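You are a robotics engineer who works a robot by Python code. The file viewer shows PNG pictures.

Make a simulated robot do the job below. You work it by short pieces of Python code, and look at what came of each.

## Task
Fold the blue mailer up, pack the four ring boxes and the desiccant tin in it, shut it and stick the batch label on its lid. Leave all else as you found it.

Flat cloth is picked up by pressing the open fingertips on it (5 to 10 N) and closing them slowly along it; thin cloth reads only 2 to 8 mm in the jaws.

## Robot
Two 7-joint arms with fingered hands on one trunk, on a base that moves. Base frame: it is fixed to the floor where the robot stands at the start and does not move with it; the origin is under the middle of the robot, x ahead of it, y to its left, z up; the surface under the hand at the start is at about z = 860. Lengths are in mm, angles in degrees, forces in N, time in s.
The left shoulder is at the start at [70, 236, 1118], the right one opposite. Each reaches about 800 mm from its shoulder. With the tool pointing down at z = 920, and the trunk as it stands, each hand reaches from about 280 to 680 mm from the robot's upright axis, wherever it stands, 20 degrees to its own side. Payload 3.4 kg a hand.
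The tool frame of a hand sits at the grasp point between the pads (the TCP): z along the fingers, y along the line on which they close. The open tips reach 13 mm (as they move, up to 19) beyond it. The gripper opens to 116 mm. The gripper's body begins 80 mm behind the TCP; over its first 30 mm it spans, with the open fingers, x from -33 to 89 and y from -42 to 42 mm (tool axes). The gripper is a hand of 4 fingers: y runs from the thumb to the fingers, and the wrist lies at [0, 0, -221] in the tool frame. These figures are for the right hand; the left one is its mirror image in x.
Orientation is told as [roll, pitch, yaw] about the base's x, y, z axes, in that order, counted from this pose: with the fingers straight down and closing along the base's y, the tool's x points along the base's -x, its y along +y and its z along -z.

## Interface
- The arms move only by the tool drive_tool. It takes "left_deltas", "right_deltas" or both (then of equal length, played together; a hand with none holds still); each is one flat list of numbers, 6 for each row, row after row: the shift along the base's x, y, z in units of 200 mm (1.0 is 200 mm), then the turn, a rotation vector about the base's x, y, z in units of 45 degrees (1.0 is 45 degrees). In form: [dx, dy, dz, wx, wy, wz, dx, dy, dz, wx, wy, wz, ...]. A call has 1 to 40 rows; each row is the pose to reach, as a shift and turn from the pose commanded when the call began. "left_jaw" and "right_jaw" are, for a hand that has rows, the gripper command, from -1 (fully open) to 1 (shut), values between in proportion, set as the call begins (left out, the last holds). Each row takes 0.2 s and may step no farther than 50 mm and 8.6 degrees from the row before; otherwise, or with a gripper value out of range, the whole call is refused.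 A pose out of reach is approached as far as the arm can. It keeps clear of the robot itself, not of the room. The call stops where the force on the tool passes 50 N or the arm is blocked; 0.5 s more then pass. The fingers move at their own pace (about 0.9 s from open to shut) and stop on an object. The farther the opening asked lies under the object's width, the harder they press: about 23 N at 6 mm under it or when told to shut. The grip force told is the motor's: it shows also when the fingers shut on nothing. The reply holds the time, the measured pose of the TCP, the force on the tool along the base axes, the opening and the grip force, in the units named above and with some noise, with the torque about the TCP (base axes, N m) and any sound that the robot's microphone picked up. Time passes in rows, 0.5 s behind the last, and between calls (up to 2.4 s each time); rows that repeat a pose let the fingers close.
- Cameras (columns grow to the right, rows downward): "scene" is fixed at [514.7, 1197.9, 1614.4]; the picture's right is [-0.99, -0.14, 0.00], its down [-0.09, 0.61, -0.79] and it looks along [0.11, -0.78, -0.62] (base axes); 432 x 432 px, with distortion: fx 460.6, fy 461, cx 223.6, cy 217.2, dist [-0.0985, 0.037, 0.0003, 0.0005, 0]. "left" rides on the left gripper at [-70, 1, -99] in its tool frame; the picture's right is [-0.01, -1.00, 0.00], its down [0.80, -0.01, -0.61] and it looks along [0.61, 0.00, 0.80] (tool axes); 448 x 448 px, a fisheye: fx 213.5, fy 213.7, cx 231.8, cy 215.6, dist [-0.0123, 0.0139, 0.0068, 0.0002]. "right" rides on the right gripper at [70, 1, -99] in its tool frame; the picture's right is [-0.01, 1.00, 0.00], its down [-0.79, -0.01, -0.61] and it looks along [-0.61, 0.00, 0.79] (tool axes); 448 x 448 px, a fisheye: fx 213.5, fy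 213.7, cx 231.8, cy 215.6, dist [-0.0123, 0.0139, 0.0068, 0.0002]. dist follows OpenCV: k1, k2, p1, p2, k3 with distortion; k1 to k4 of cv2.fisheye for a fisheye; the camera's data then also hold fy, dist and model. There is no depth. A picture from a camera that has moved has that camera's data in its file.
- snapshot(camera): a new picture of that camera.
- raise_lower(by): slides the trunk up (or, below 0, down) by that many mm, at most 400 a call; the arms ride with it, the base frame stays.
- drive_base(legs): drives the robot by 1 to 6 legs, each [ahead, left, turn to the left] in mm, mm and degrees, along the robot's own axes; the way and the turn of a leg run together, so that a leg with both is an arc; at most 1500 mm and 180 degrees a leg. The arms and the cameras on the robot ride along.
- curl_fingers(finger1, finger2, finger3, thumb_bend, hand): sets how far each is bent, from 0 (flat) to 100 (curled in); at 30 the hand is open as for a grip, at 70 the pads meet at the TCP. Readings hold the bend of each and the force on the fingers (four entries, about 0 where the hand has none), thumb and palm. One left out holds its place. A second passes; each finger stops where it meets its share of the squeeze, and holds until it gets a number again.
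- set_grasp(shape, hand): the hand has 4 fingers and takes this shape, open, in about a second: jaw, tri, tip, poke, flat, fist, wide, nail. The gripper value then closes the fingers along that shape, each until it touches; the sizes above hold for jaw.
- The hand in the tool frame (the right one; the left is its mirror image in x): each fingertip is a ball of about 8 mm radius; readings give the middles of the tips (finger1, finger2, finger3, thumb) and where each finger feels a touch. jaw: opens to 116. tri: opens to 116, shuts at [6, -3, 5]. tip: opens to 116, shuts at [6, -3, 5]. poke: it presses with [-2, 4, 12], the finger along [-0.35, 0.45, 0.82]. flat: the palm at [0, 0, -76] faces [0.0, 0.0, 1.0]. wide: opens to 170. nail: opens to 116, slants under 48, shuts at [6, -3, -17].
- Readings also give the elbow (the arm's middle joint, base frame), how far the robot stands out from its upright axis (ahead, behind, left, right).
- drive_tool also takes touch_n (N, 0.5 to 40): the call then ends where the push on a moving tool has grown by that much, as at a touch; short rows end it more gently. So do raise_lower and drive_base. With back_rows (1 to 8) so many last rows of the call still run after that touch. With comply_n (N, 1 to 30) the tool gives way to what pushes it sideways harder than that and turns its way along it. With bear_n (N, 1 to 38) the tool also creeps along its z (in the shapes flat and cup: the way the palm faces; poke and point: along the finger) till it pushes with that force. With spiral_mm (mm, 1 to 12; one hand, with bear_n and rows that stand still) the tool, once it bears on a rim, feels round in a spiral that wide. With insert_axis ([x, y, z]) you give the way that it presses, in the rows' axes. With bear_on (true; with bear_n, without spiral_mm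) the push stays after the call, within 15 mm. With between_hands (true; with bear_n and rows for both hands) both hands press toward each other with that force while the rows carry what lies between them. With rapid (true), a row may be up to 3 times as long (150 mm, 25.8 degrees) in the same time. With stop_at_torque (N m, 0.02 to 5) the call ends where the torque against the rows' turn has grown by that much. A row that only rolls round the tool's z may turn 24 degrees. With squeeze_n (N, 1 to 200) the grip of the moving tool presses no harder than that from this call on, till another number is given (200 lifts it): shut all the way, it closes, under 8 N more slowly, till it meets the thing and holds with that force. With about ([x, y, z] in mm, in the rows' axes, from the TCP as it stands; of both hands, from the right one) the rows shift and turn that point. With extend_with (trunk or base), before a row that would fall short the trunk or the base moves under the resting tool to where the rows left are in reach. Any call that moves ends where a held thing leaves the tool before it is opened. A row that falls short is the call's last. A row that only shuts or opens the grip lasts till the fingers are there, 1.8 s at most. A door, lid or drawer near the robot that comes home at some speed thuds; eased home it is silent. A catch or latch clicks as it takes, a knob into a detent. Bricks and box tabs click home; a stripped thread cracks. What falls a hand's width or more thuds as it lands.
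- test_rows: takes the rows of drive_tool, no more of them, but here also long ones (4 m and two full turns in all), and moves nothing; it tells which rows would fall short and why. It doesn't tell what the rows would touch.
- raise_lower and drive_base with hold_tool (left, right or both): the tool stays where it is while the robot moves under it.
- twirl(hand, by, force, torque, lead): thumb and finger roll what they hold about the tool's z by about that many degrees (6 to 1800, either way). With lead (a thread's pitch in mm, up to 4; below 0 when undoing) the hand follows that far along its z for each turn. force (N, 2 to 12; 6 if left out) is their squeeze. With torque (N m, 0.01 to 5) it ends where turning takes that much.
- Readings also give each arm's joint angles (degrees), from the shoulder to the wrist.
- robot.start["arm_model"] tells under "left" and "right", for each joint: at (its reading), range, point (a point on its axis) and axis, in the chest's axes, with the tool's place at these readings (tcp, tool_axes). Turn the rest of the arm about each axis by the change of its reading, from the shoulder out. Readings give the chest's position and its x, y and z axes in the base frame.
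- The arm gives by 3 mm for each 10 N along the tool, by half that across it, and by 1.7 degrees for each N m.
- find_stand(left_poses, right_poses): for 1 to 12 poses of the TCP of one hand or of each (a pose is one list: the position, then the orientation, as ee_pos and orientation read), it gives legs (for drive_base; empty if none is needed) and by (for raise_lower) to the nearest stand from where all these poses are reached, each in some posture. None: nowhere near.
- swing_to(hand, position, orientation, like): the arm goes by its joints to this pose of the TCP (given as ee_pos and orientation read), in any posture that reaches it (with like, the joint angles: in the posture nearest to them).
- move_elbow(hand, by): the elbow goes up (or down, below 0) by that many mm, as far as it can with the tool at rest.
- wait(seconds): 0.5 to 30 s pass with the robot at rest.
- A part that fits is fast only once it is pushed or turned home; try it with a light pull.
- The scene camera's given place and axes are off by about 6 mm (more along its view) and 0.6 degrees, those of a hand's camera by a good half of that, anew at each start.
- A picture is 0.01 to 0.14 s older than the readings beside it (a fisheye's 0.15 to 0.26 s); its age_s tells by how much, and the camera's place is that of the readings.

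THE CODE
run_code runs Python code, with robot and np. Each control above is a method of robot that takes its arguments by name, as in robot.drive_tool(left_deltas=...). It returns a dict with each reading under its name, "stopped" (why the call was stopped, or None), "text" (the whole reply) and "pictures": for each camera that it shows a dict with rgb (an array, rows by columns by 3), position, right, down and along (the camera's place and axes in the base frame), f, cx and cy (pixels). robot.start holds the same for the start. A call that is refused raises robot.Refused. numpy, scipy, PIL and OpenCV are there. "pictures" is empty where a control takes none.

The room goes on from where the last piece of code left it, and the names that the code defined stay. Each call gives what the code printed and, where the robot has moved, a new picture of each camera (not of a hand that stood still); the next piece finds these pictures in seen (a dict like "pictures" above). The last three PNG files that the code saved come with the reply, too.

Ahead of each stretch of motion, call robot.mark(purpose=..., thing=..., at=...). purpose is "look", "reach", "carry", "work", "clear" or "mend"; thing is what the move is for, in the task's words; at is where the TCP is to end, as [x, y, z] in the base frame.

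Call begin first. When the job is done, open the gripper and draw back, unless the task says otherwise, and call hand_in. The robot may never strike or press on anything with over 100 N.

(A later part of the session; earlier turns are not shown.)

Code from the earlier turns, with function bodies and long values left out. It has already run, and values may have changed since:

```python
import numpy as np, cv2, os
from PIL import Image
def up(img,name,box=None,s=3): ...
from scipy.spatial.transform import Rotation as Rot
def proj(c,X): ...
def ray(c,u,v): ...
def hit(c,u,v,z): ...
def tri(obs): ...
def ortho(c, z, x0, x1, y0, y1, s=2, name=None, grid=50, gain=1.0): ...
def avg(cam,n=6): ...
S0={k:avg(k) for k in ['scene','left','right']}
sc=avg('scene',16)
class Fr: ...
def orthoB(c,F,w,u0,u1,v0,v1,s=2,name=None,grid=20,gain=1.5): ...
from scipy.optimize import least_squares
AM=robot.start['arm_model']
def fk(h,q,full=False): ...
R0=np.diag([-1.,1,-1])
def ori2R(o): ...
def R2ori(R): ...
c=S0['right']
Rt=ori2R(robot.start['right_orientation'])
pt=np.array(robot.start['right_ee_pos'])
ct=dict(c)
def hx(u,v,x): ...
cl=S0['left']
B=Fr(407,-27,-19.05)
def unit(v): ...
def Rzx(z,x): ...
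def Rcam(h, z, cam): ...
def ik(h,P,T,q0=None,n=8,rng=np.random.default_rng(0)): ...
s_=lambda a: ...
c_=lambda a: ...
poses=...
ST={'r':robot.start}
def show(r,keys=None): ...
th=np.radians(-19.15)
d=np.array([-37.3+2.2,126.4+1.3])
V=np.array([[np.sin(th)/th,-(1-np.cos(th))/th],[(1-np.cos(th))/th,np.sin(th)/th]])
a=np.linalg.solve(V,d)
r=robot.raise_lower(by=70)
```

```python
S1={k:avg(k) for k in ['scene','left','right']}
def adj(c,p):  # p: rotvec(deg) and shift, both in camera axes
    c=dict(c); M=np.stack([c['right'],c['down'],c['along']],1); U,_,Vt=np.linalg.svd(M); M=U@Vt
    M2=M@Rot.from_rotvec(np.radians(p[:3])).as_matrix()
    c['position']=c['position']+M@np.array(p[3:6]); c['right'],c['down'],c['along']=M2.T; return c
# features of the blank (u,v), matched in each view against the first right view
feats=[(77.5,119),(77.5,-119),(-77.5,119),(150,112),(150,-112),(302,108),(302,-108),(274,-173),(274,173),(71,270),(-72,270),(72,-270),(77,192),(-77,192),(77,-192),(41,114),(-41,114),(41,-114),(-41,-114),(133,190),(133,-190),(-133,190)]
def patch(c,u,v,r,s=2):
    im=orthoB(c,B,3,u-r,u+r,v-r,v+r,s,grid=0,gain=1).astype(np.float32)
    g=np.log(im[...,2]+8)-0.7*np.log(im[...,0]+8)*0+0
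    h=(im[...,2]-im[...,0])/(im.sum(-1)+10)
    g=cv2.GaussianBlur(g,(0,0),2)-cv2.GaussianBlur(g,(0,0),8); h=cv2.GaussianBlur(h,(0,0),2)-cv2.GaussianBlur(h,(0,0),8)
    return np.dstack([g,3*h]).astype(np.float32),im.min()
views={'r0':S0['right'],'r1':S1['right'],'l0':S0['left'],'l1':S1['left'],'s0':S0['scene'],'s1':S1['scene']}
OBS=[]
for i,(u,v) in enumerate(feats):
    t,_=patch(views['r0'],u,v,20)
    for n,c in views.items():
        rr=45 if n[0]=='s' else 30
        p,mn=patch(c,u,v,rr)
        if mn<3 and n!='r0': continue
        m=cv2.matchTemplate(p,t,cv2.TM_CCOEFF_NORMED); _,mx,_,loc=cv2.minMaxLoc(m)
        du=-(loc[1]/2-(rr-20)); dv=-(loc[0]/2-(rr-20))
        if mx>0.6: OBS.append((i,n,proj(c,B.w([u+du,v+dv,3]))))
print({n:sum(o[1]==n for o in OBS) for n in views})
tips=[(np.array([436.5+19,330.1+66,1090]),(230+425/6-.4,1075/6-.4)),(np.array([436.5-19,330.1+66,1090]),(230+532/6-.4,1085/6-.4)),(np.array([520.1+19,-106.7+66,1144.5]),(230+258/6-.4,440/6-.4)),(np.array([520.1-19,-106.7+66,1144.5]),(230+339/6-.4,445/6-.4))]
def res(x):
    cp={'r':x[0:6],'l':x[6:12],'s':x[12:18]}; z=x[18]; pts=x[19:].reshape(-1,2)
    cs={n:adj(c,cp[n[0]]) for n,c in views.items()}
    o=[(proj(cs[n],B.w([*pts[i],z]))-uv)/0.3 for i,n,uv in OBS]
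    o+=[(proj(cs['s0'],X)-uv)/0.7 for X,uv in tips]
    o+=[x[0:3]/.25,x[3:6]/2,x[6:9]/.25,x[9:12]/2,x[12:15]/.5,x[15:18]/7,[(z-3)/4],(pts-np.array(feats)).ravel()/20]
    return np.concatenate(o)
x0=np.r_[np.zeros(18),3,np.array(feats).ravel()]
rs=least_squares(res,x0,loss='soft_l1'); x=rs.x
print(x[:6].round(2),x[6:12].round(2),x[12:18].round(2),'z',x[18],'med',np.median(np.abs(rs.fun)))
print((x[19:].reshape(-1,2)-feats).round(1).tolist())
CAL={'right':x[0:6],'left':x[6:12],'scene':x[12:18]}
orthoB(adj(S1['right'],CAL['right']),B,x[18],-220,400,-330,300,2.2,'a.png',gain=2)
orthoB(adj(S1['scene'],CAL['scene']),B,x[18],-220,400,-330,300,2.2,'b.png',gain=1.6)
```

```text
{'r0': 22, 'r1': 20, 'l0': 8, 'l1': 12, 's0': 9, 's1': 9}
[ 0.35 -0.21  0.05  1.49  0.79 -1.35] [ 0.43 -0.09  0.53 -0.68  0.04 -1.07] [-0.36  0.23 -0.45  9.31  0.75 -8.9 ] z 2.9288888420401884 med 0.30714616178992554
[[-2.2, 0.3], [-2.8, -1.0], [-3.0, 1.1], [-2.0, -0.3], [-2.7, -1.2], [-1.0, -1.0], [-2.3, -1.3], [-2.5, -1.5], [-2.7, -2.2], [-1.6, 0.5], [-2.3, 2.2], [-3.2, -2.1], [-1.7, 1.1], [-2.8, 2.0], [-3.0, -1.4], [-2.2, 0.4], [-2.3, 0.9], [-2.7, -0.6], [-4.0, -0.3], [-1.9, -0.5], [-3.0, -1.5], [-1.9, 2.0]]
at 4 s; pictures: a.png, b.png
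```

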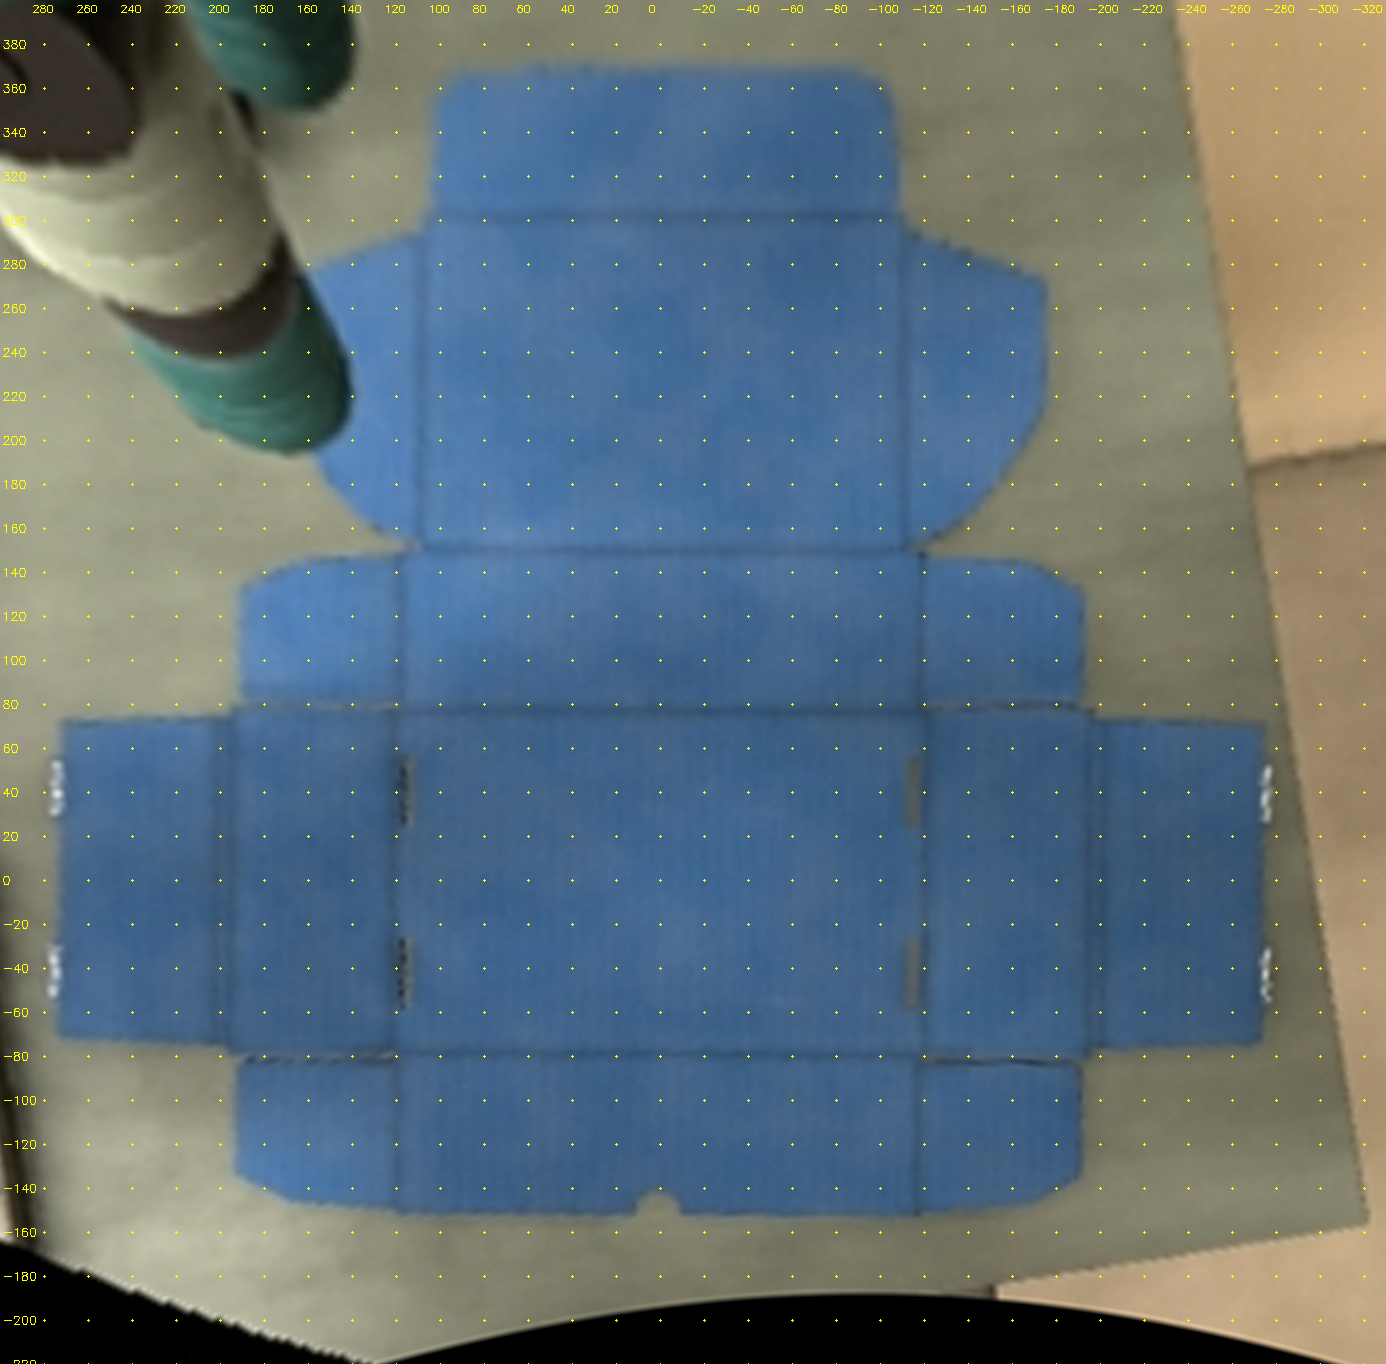

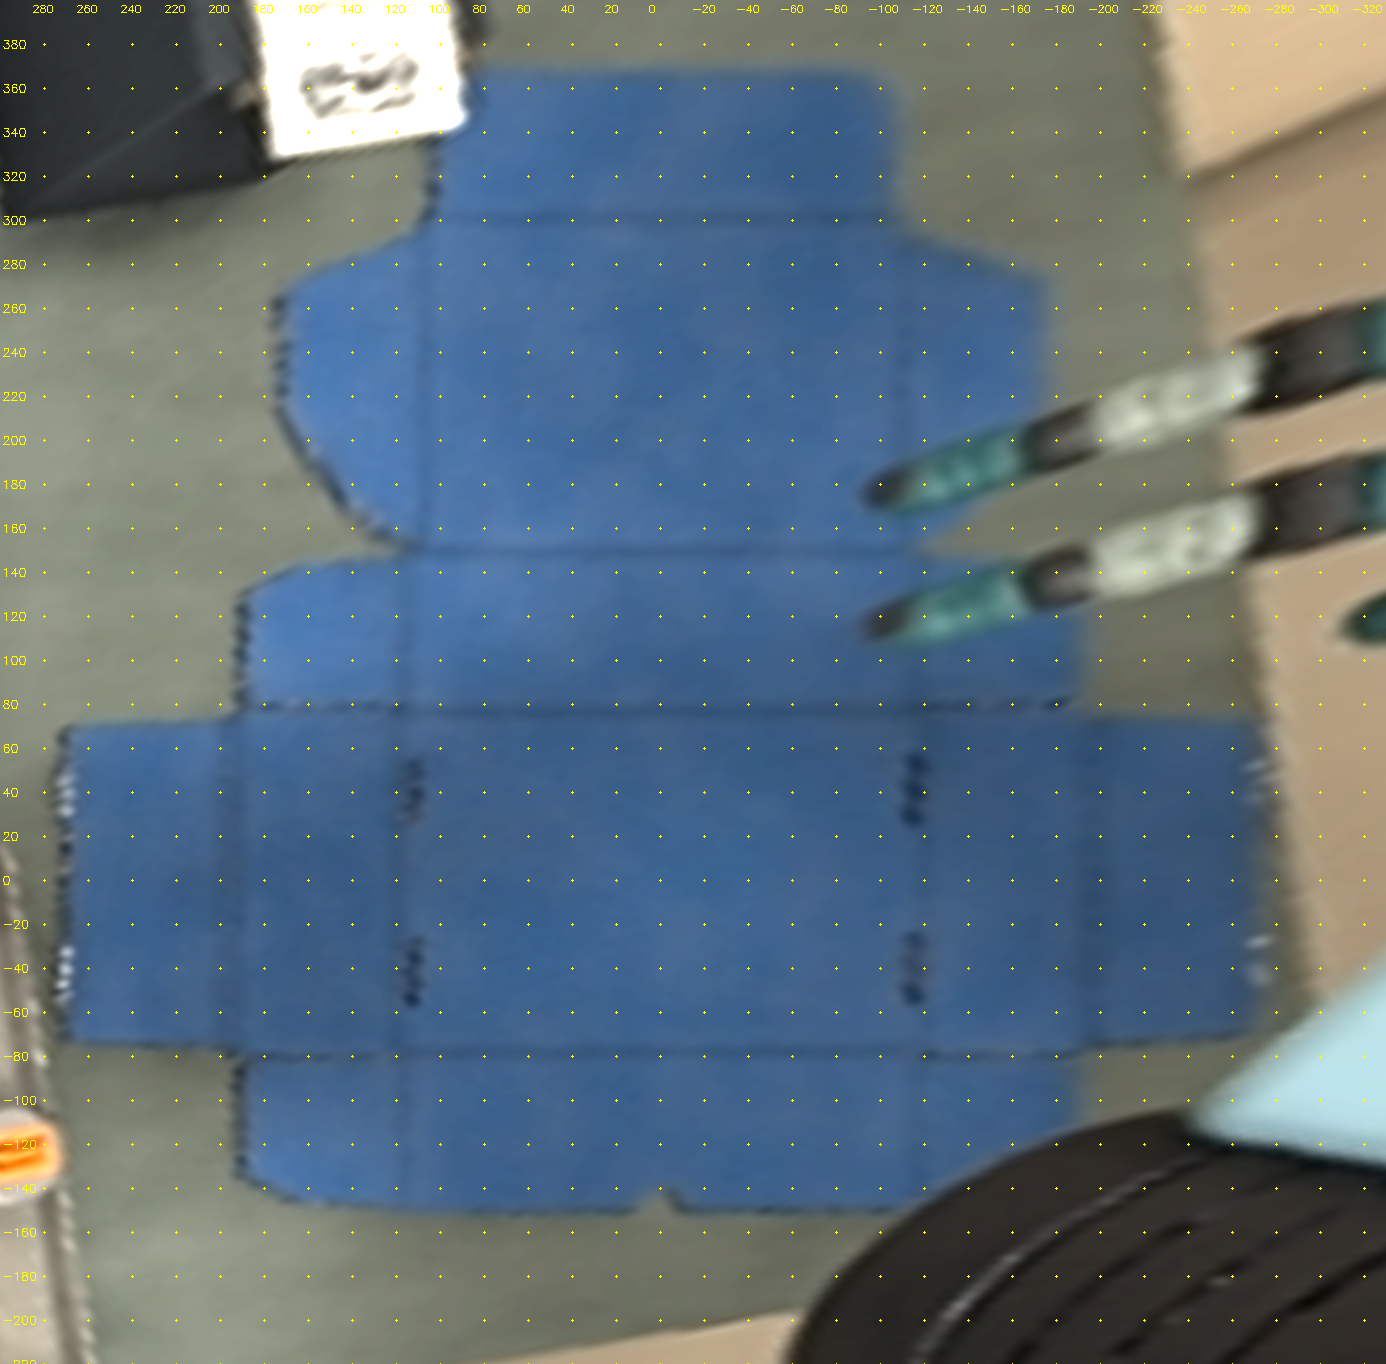

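```python
from scipy.spatial.transform import Slerp
B=Fr(*B.w([-1.2,-0.3,0])[:2],-19.05)
CMD={}
def meas(h,r=None):
    r=r or ST['r']; return np.array(r[h+'_ee_pos'],float),ori2R(r[h+'_orientation'])
def sync(h):
    r=ST['r']; p,R=meas(h); F=np.array(r[h+'_contact_force'],float)
    if np.linalg.norm(F)<1.5: CMD[h]=(p,R); return
    f=F@R; T=np.array(r[h+'_torque'],float)
    CMD[h]=(p-R@(f*[.15,.15,.3]),Rot.from_rotvec(-np.radians(1.7*T)).as_matrix()@R)
for h in ['left','right']: sync(h)
def cur(h): p,R=CMD[h]; return B.b(p),B.R.T@R
def dens(h,wps,step,ang,rnd):
    P=[CMD[h][0]];Rs=[CMD[h][1]]
    for p,R in wps: P.append(B.w(p)); Rs.append(Rs[-1] if R is None else B.R@R)
    P=np.array(P); Rr=Rot.from_matrix(np.array(Rs))
    c=[max(np.linalg.norm(P[i+1]-P[i])/step,np.degrees((Rr[i+1]*Rr[i].inv()).magnitude())/ang,1e-3) for i in range(len(P)-1)]
    return P,Rr,np.r_[0,np.cumsum(c)]
def plan(L=None,R=None,step=30,ang=7.5,hold=0,n=None):
    D={h:dens(h,w,step,ang,0) for h,w in (('left',L),('right',R)) if w is not None}
    N=n or max(1,int(np.ceil(max(d[2][-1] for d in D.values())-1e-6)))
    out={}
    for h,(P,Rr,s) in D.items():
        t=np.minimum(np.arange(1,N+1)/N*s[-1],s[-1]); t=np.r_[t,[s[-1]]*hold]
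        out[h]=(np.stack([np.interp(t,s,P[:,k]) for k in range(3)],1),Slerp(s,Rr)(t).as_matrix())
    return out
def rows(h,Ps,Rs):
    p0,R0_=CMD[h]
    return np.hstack([(Ps-p0)/200,Rot.from_matrix(Rs@R0_.T).as_rotvec(degrees=True)/45]).ravel().round(5).tolist()
def test(L=None,R=None,**k):
    pl=plan(L,R,**k); a={}
    for h,(Ps,Rs) in pl.items():
        idx=np.unique(np.linspace(0,len(Ps)-1,min(40,len(Ps))).round().astype(int)); a[h+'_deltas']=rows(h,Ps[idx],Rs[idx])
    r=robot.test_rows(**a); print('TEST',len(Ps),r['text'][:700])
def jw(w): return float(np.clip(1-2*w/116,-1,1))
def go(L=None,R=None,wl=None,wr=None,step=30,ang=7.5,hold=0,n=None,quiet=False,**kw):
    pl=plan(L,R,step,ang,hold,n); N=len(next(iter(pl.values()))[0])
    nc=int(np.ceil(N/40)); ed=np.linspace(0,N,nc+1).round().astype(int)
    for i in range(nc):
        a=dict(kw)
        for h,(Ps,Rs) in pl.items():
            a[h+'_deltas']=rows(h,Ps[ed[i]:ed[i+1]],Rs[ed[i]:ed[i+1]])
            w=wl if h=='left' else wr
            if w is not None and i==0: a[h+'_jaw']=jw(w)
        r=robot.drive_tool(**a); ST['r']=r
        for h,(Ps,Rs) in pl.items():
            tp,tR=Ps[ed[i+1]-1],Rs[ed[i+1]-1]; sync(h)
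            e=np.linalg.norm(CMD[h][0]-tp); ea=np.degrees(Rot.from_matrix(CMD[h][1]@tR.T).magnitude())
            if not r['stopped'] and not any(k in kw for k in ['bear_n','comply_n']) and e<2.5 and ea<1.2:
                CMD[h]=(0.7*tp+0.3*CMD[h][0],Slerp([0,1],Rot.from_matrix([tR,CMD[h][1]]))(0.3).as_matrix())
            elif not r['stopped']: print('  off',h,round(e,1),round(ea,1))
        if r['stopped']: break
    if not quiet or r['stopped']: show(r)
    return r
def mark(pu,th,p): robot.mark(purpose=pu,thing=th,at=[round(float(x),1) for x in B.w(p)])
def cam(n,k=4): return adj(avg(n,k),CAL[n])
RLh=Rcam('left',[0,-s_(55),-c_(55)],[0,-1,1])
RRf=Rcam('right',[0,0,-1],[0,-1,0])
Lw=[([-10,130,130],None),([-5,65,50],RLh)]
Lw=[([-5,65,50],RLh)]
Rw=[([-135,-50,70],RRf)]
test(Lw,Rw)
```

```text
TEST 14 every row is in reach
left fingertips at the last pose, as now bent (base frame): [[479.0, 0.0, 924.0], [487.0, 21.0, 893.0], [362.0, 64.0, 893.0], [355.0, 43.0, 924.0]]
right fingertips at the last pose, as now bent (base frame): [[190.0, -28.0, 926.0], [202.0, 8.0, 926.0], [327.0, -35.0, 926.0], [315.0, -71.0, 926.0]]
at 4 s; pictures: scene
```

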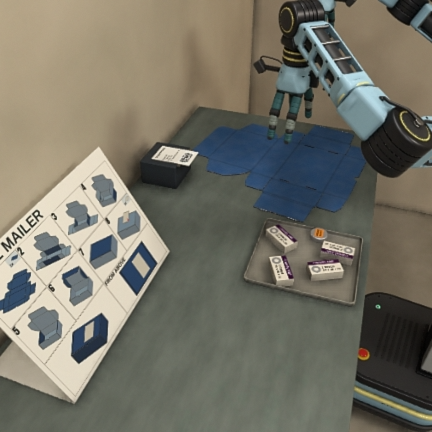

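```python
mark('reach','blue mailer',[-135,-50,70])
r=robot.set_grasp(shape='nail',hand='right'); ST['r']=r
r=go(Lw,Rw,wl=0,wr=36,step=35)
print(r['text'])
c=cam('right'); up(np.clip(c['rgb']*1.5,0,255).astype(np.uint8),'a.png',(60,100,400,380),4)
up(cam('scene')['rgb'],'b.png',(230,40,432,240),6)
```

```text
off right 2.9 0.1
t 9.0 stopped: None
L box [-3.8 65.6 52.1] z [ 0.   -0.82 -0.57] x [-0.    0.57 -0.82] F [ 0.2 -0.3  0.2] T [ 0.03  0.   -0.02] w 0.0 g 8.3 ff [0.0, 0.0, 0.0, 0.1, 0.0, 0.1] q [66, 54, -86, 100, -54, 45, -161]
R box [-137.3  -51.8   70.2] z [-0.  0. -1.] x [-0. -1. -0.] F [0.6 0.1 0.4] T [0.04 0.   0.01] w 34.6 g 0.1 ff [0.0, 0.0, 0.0, 0.1, 0.0, 0.0] q [90, 32, -97, 125, 86, -84, -86]
clock: 9.0
left_ee_pos: [423.6, 36.3, 912.1]
left_orientation: [-0.3, -55.3, -108.6]
left_contact_force: [0.1, -0.3, 0.2]
left_torque: [0.03, -0.01, -0.02]
left_width: 0.0
left_grasp_force: 8.3
left_shape: jaw
left_bend: [69.0, 70.0, 70.0, 70.0]
left_finger forces: [0.0, 0.0, 0.0, 0.1, 0.0, 0.1]
left_fingertips: [[-18.7, 7.9, 5.7], [19.3, 6.8, 5.7], [18.9, -7.9, 4.7], [-18.6, -5.3, 4.9]]
left_joint angles: [65.7, 54.3, -85.7, 99.6, -53.8, 44.7, -161.3]
left_elbow: [332.1, 464.9, 1114.2]
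right_ee_pos: [259.1, -31.1, 930.2]
right_orientation: [0.1, -0.1, 70.9]
right_contact_force: [0.6, -0.1, 0.4]
right_torque: [0.04, -0.01, 0.01]
right_width: 34.6
right_grasp_force: 0.1
right_shape: nail
right_bend: [62.0, 62.0, 62.0, 48.0]
right_finger forces: [0.0, 0.0, 0.0, 0.1, 0.0, 0.0]
right_fingertips: [[19.5, 24.6, -17.4], [-18.9, 25.6, -17.2], [-19.9, -25.1, -17.0], [19.1, -25.5, -18.1]]
right_joint angles: [90.0, 31.9, -97.1, 125.2, 85.8, -84.1, -86.5]
right_elbow: [150.0, -315.5, 1183.3]
left joints allow a turn about the tool's z of: [10.0, -360.0]
right joints allow a turn about the tool's z of: [260.0, -80.0]
trunk travel left (down, up): [-695.0, 245.0]
robot x, y, heading: [-32.4, 125.2, -19.3]
stands out: [513.0, 263.0, 509.0, 416.0]
chest position: [-32.2, 126.3, 1187.3]
chest axes: [[0.9446, -0.3281, -0.0027], [0.3281, 0.9446, -0.0006], [0.0027, -0.0004, 1.0]]
at 9 s; pictures: scene, right, left, a.png, b.png
```

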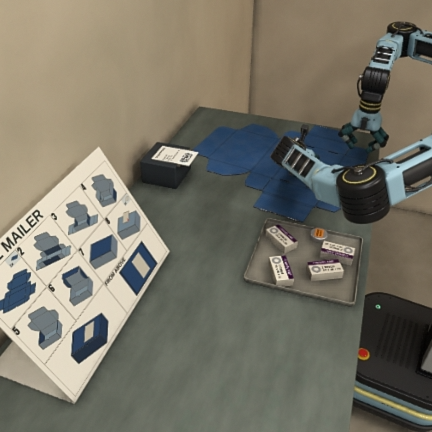

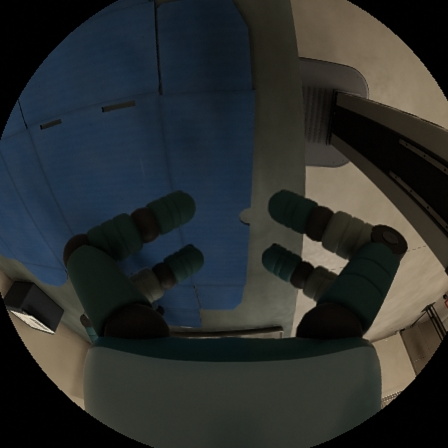

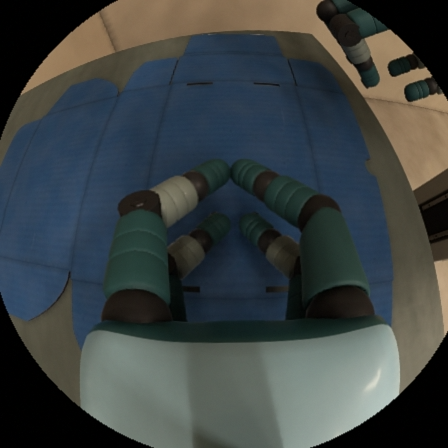

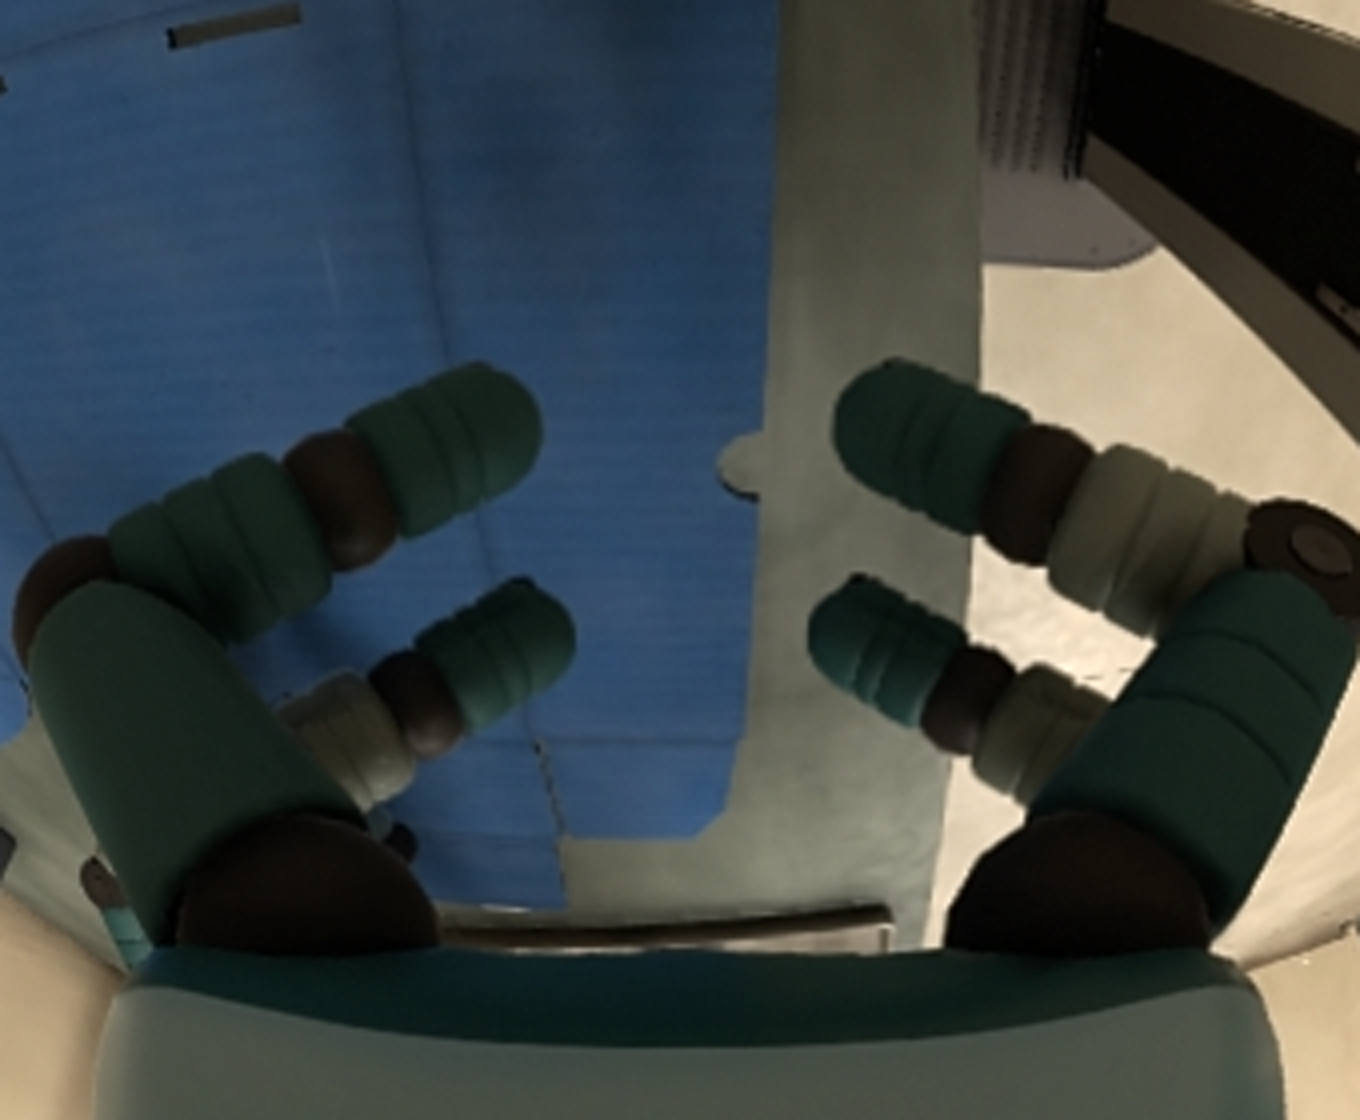

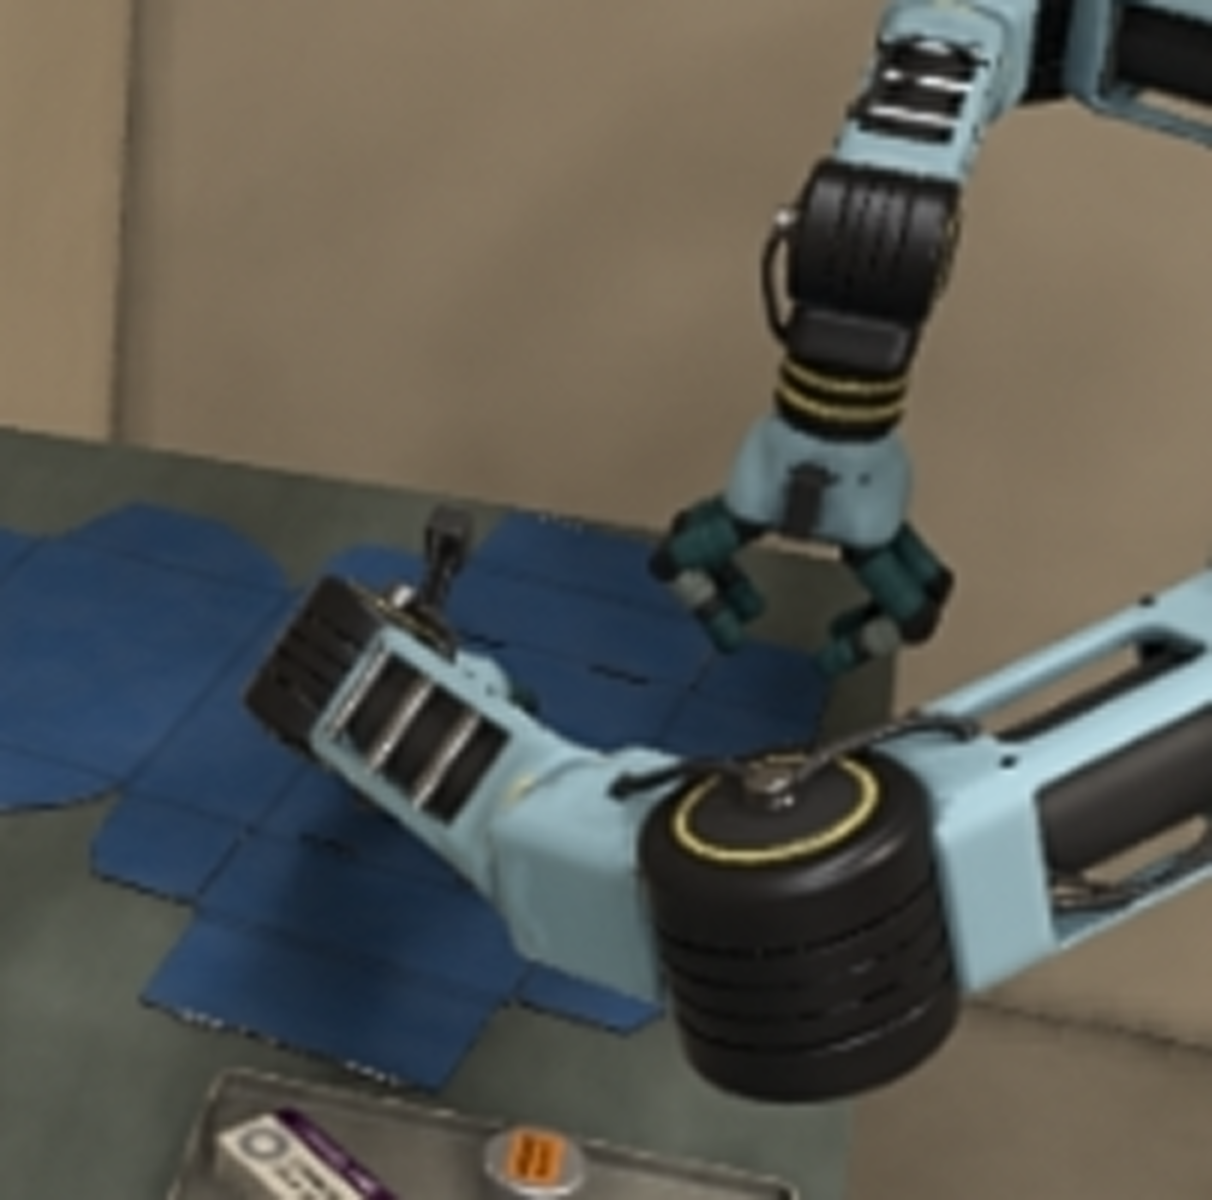

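```python
def fingerview(h,c,x,s=6):
    p,R=meas(h)
    ys=np.arange(-90,90,1/s); zs=np.arange(-100,25,1/s)
    Z,Y=np.meshgrid(zs,ys,indexing='ij')
    X=np.stack([np.full_like(Y,x),Y,Z],-1)@R.T+p
    uv=proj(c,X).astype(np.float32); im=cv2.remap(c['rgb'],uv[...,0],uv[...,1],cv2.INTER_CUBIC)
    im=np.clip(im*2.2,0,255).astype(np.uint8)
    for y in range(-80,90,10):
        cv2.putText(im,str(y),(int((y+90)*s)-10,12),0,0.4,(255,255,0),1)
        for z in range(-90,25,10):
            cv2.circle(im,(int((y+90)*s),int((z+100)*s)),1,(255,255,0),-1); cv2.putText(im,str(z),(0,int((z+100)*s)+4),0,0.4,(255,255,0),1)
    return im
cr=cam('right',8); cl=cam('left',8)
Image.fromarray(np.vstack([fingerview('right',cr,19),fingerview('right',cr,-19)])).save('a.png')
Image.fromarray(np.vstack([fingerview('left',cl,-19),fingerview('left',cl,19)])).save('b.png')
orthoB(cr,B,3,-200,-40,-140,20,6,'c.png',grid=10,gain=2)
```

```text
at 9 s; pictures: a.png, b.png, c.png
```

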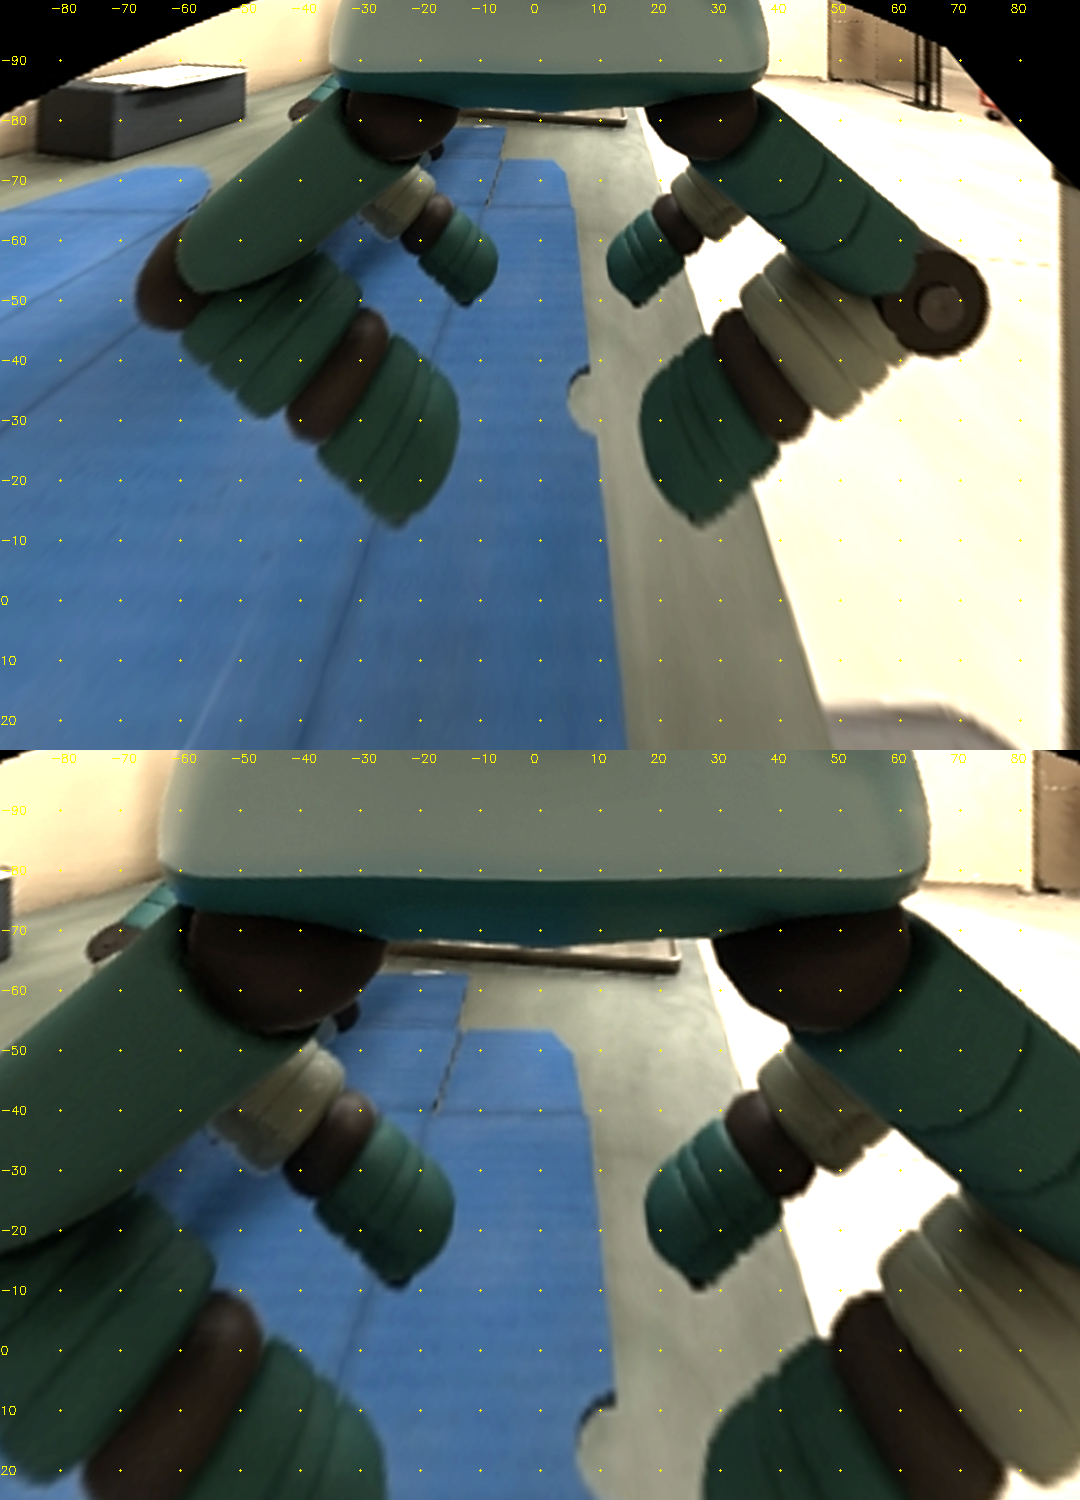

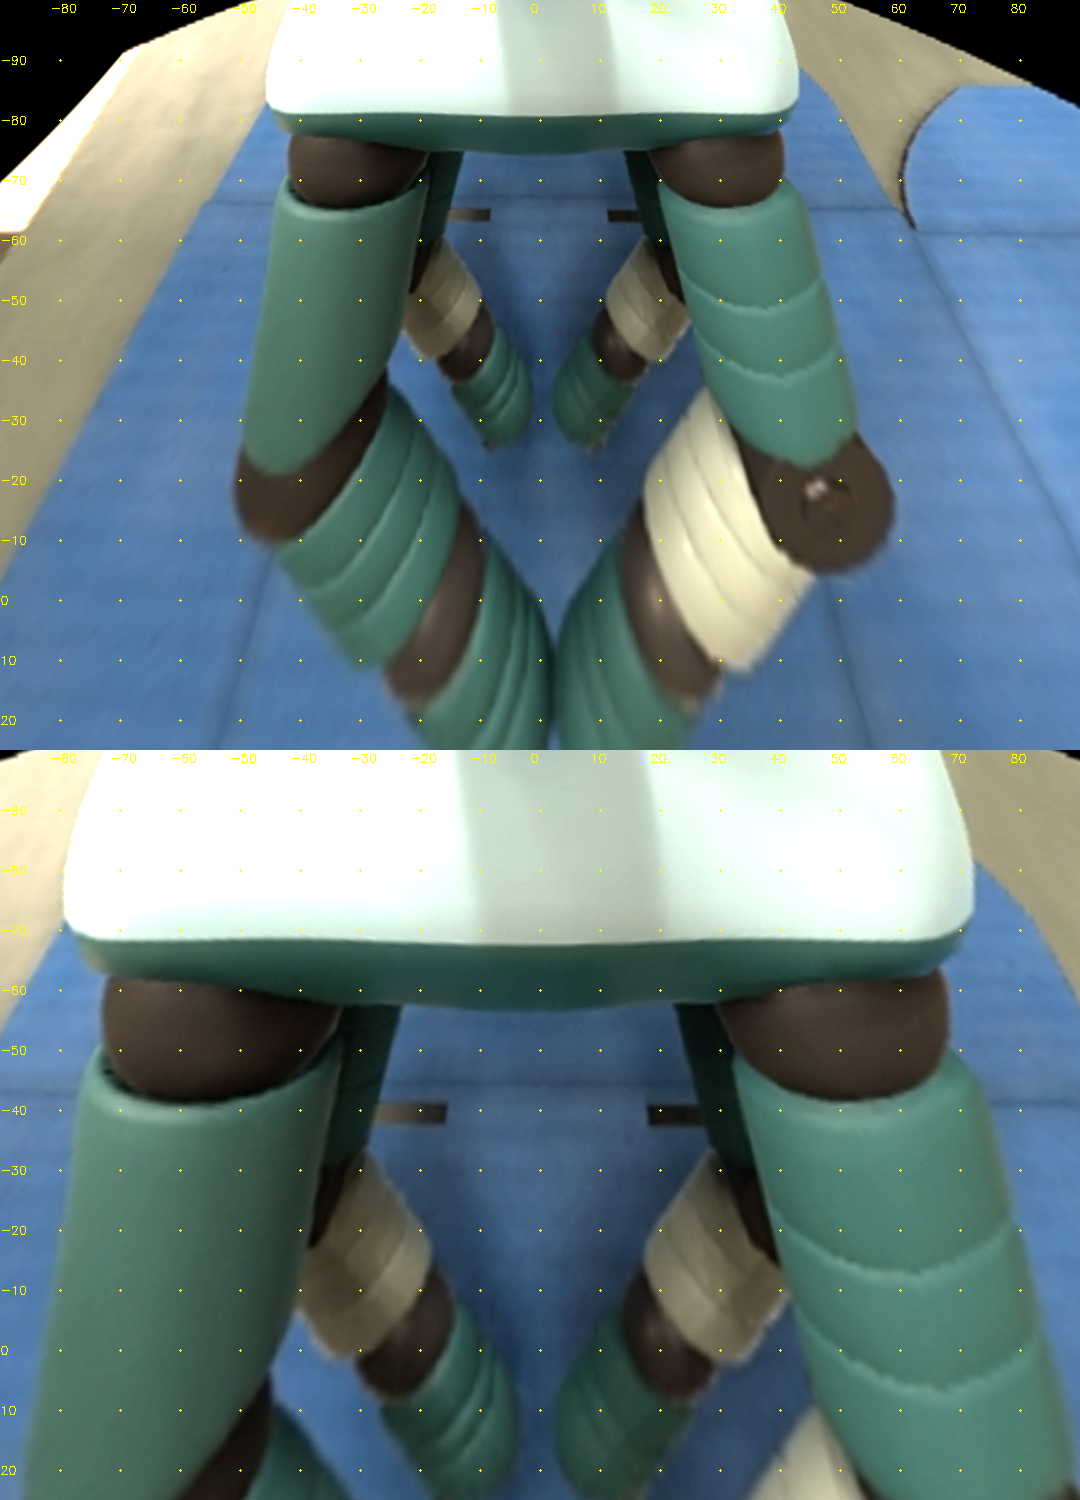

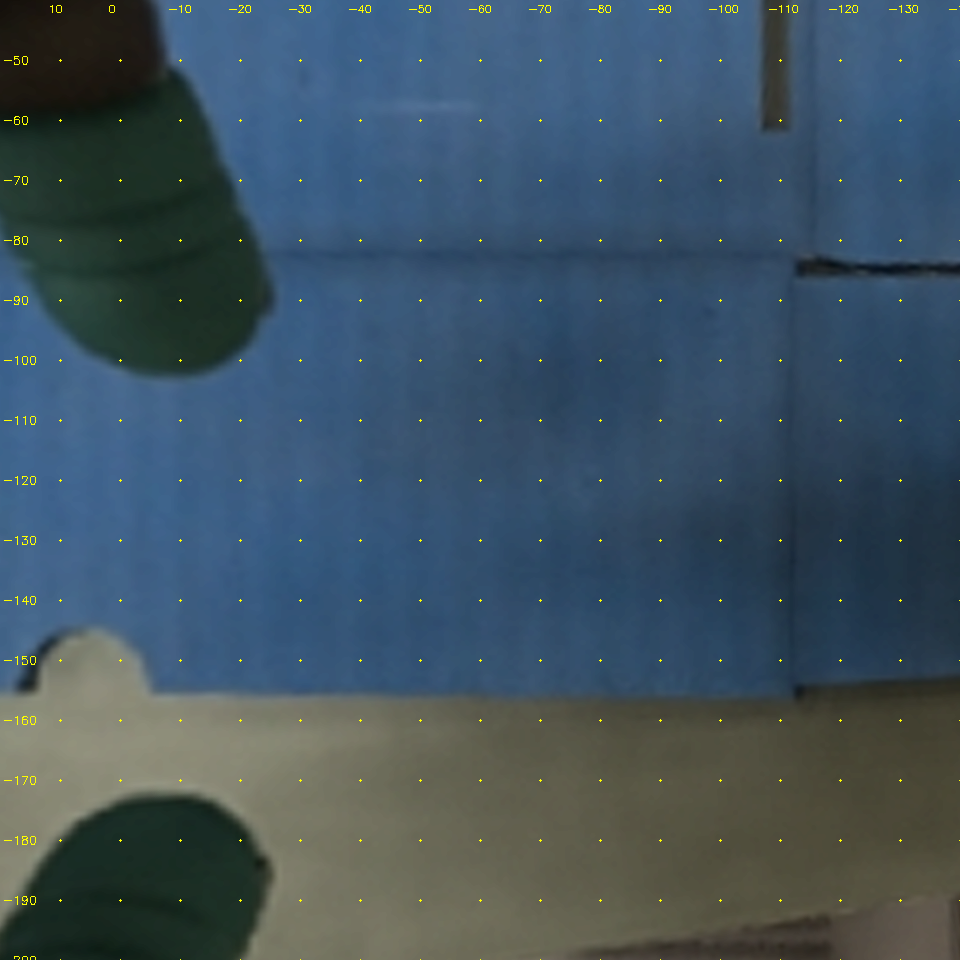

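```python
from scipy.ndimage import map_coordinates
raw2={'right':avg('right',8),'left':avg('left',8)}
def sil(c,cen,angs,r0=4,r1=22):
    im=c['rgb'].astype(float); f=(im[...,0])/(im[...,1]+3); out=[]
    g=im[...,0]
    for a in angs:
        rr=np.arange(r0,r1,0.1); u=cen[0]+rr*c_(a); v=cen[1]-rr*s_(a)
        p=map_coordinates(g,[v,u],order=1); th=(p[:20].mean()+p[-20:].mean())/2
        i=np.argmax(p>th); out.append((u[i],v[i]))
    return out
st=robot.start; r=ST['r']
SIL=[]
def addsil(h,c,rd,idx,cen,angs,r1=20):
    p,R=meas(h,rd); X=p+R@np.array(idx,float)
    for uv in sil(c,cen,angs,r1=r1): SIL.append((h,c,X,uv))
addsil('right',S0['right'],st,[19,66,5],(341,187),range(70,200,20))
addsil('right',S0['right'],st,[19,-66,5],(124,187),range(-10,110,20))
addsil('right',S0['right'],st,[-19,66,5],(326,233),range(90,200,20),16)
addsil('right',S0['right'],st,[-19,-66,5],(140,233),range(-10,100,20),16)
addsil('right',raw2['right'],r,[19.2,25,-17.4],(283,205),range(130,260,20),22)
addsil('right',raw2['right'],r,[-19,25.3,-17.3],(273,258),range(130,260,20),18)
addsil('left',S0['left'],st,[-19,-66,5],(345,177),range(70,200,20))
addsil('left',S0['left'],st,[-19,66,5],(123,177),range(-10,50,20))
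addsil('left',S0['left'],st,[19,-66,5],(330,224),range(90,200,20),16)
addsil('left',S0['left'],st,[19,66,5],(139,224),range(-10,100,20),16)
views['r2']=raw2['right']; views['l2']=raw2['left']
# close views: slot ends and crease crossings, by template from the calibrated far view
ref=adj(S1['right'],CAL['right'])
OBS=[]
for i,(u,v) in enumerate(feats):
    t,_=patch(ref,u,v,20)
    for n,c in views.items():
        p,mn=patch(adj(c,CAL[{'r':'right','l':'left','s':'scene'}[n[0]]]),u,v,30)
        if mn<1: continue
        m=cv2.matchTemplate(p,t,cv2.TM_CCOEFF_NORMED); _,mx,_,loc=cv2.minMaxLoc(m)
        du=-(loc[1]/2-10); dv=-(loc[0]/2-10)
        if mx>0.6 and max(abs(du),abs(dv))<9.5: OBS.append((i,n,proj(adj(c,CAL[{'r':'right','l':'left','s':'scene'}[n[0]]]),B.w([u+du,v+dv,3]))))
print({n:sum(o[1]==n for o in OBS) for n in views})
sild=[(h,c,X,np.array([ray(c,*uv)@c[k] for k in ['right','down','along']])) for h,c,X,uv in SIL]
def res(x):
    cp={'r':x[0:6],'l':x[6:12],'s':x[12:18]}; z=x[18]; rad=x[19]; pts=x[20:].reshape(-1,2)
    cs={n:adj(c,cp[n[0]]) for n,c in views.items()}
    o=[(proj(cs[n],B.w([*pts[i],z]))-uv)/(0.6 if n[1]=='2' else 0.3) for i,n,uv in OBS]
    o+=[(proj(cs['s0'],X)-uv)/0.7 for X,uv in tips]
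    cc={}
    for h,c,X,d in sild:
        if id(c) not in cc: cc[id(c)]=adj(c,cp[h[0]])
        k=cc[id(c)]; dd=d[0]*k['right']+d[1]*k['down']+d[2]*k['along']; dd/=np.linalg.norm(dd)
        o.append([(np.linalg.norm(np.cross(X-k['position'],dd))-rad)/0.6])
    o+=[x[0:3]/.35,x[3:6]/4,x[6:9]/.35,x[9:12]/4,x[12:15]/.5,x[15:18]/7,[(z-3)/4],[(rad-8)/.3],(pts-np.array(feats)).ravel()/20]
    return np.concatenate(o)
x0=np.r_[np.zeros(18),3,8,np.array(feats).ravel()]; x0[4]=-6
rs=least_squares(res,x0,loss='soft_l1'); x=rs.x
print(x[:6].round(2),x[6:12].round(2),x[12:18].round(2),'z',x[18],'rad',x[19],'med',np.median(np.abs(rs.fun)))
print((x[20:].reshape(-1,2)-feats).round(1).tolist())
n0=2*len(OBS)+8; print(rs.fun[n0:n0+len(sild)].round(1))
CAL={'right':x[0:6],'left':x[6:12],'scene':x[12:18]}
Image.fromarray(fingerview('right',adj(raw2['right'],CAL['right']),-19)).save('a.png')
orthoB(adj(raw2['right'],CAL['right']),B,x[18],-200,-20,-200,20,5,'b.png',grid=10,gain=2)
orthoB(adj(raw2['left'],CAL['left']),B,x[18],-180,180,-200,200,3,'c.png',grid=20,gain=1.5)
```

```text
{'r0': 19, 'r1': 22, 'l0': 10, 'l1': 12, 's0': 10, 's1': 11, 'r2': 4, 'l2': 6}
[-0.14 -0.33  0.24  0.56 -5.41 -6.21] [ 0.4   0.14  0.86 -3.04  2.74 -0.5 ] [ -0.2    0.7   -0.32   0.08   3.83 -11.61] z 4.053346607313135 rad 7.588460665949407 med 0.36175380250109396
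[[-3.0, -2.2], [-4.0, -1.6], [-2.9, -1.8], [-3.3, -1.6], [-4.3, -1.7], [-2.7, -1.5], [-3.5, -1.6], [-3.9, -2.3], [-1.8, -0.9], [-3.4, -2.2], [-2.9, -1.8], [-4.7, -0.6], [-3.1, -1.7], [-2.8, -1.4], [-4.4, -0.9], [-3.2, -2.6], [-2.8, -2.8], [-4.0, -1.3], [-3.9, -0.7], [-3.0, -2.6], [-4.3, -1.2], [-2.1, -1.4]]
[-0.9 -0.6 -0.8 -0.7 -0.6 -0.3  0.5  0.7  0.5  0.3 -0.  -0.2  0.1  0.1
 -0.1  0.   2.1 -0.1 -0.1  0.3 -0.1  0.1 -0.2  0.1  0.3 -0.4 -0.4 -0.5
 -0.4 -0.3  0.2  0.8  0.4  0.7  0.5  0.3  0.3  0.2  0.7 -1.6 -1.4 -1.5
 -1.1 -0.8 -0.4 -0.4  0.2 -0.2  0.   0.  -0.   0.1  0.2  0.3 -8.8 -0.6
 -0.3  0.3  0.8  1.2  1.3]
at 9 s; pictures: a.png, b.png, c.png
```

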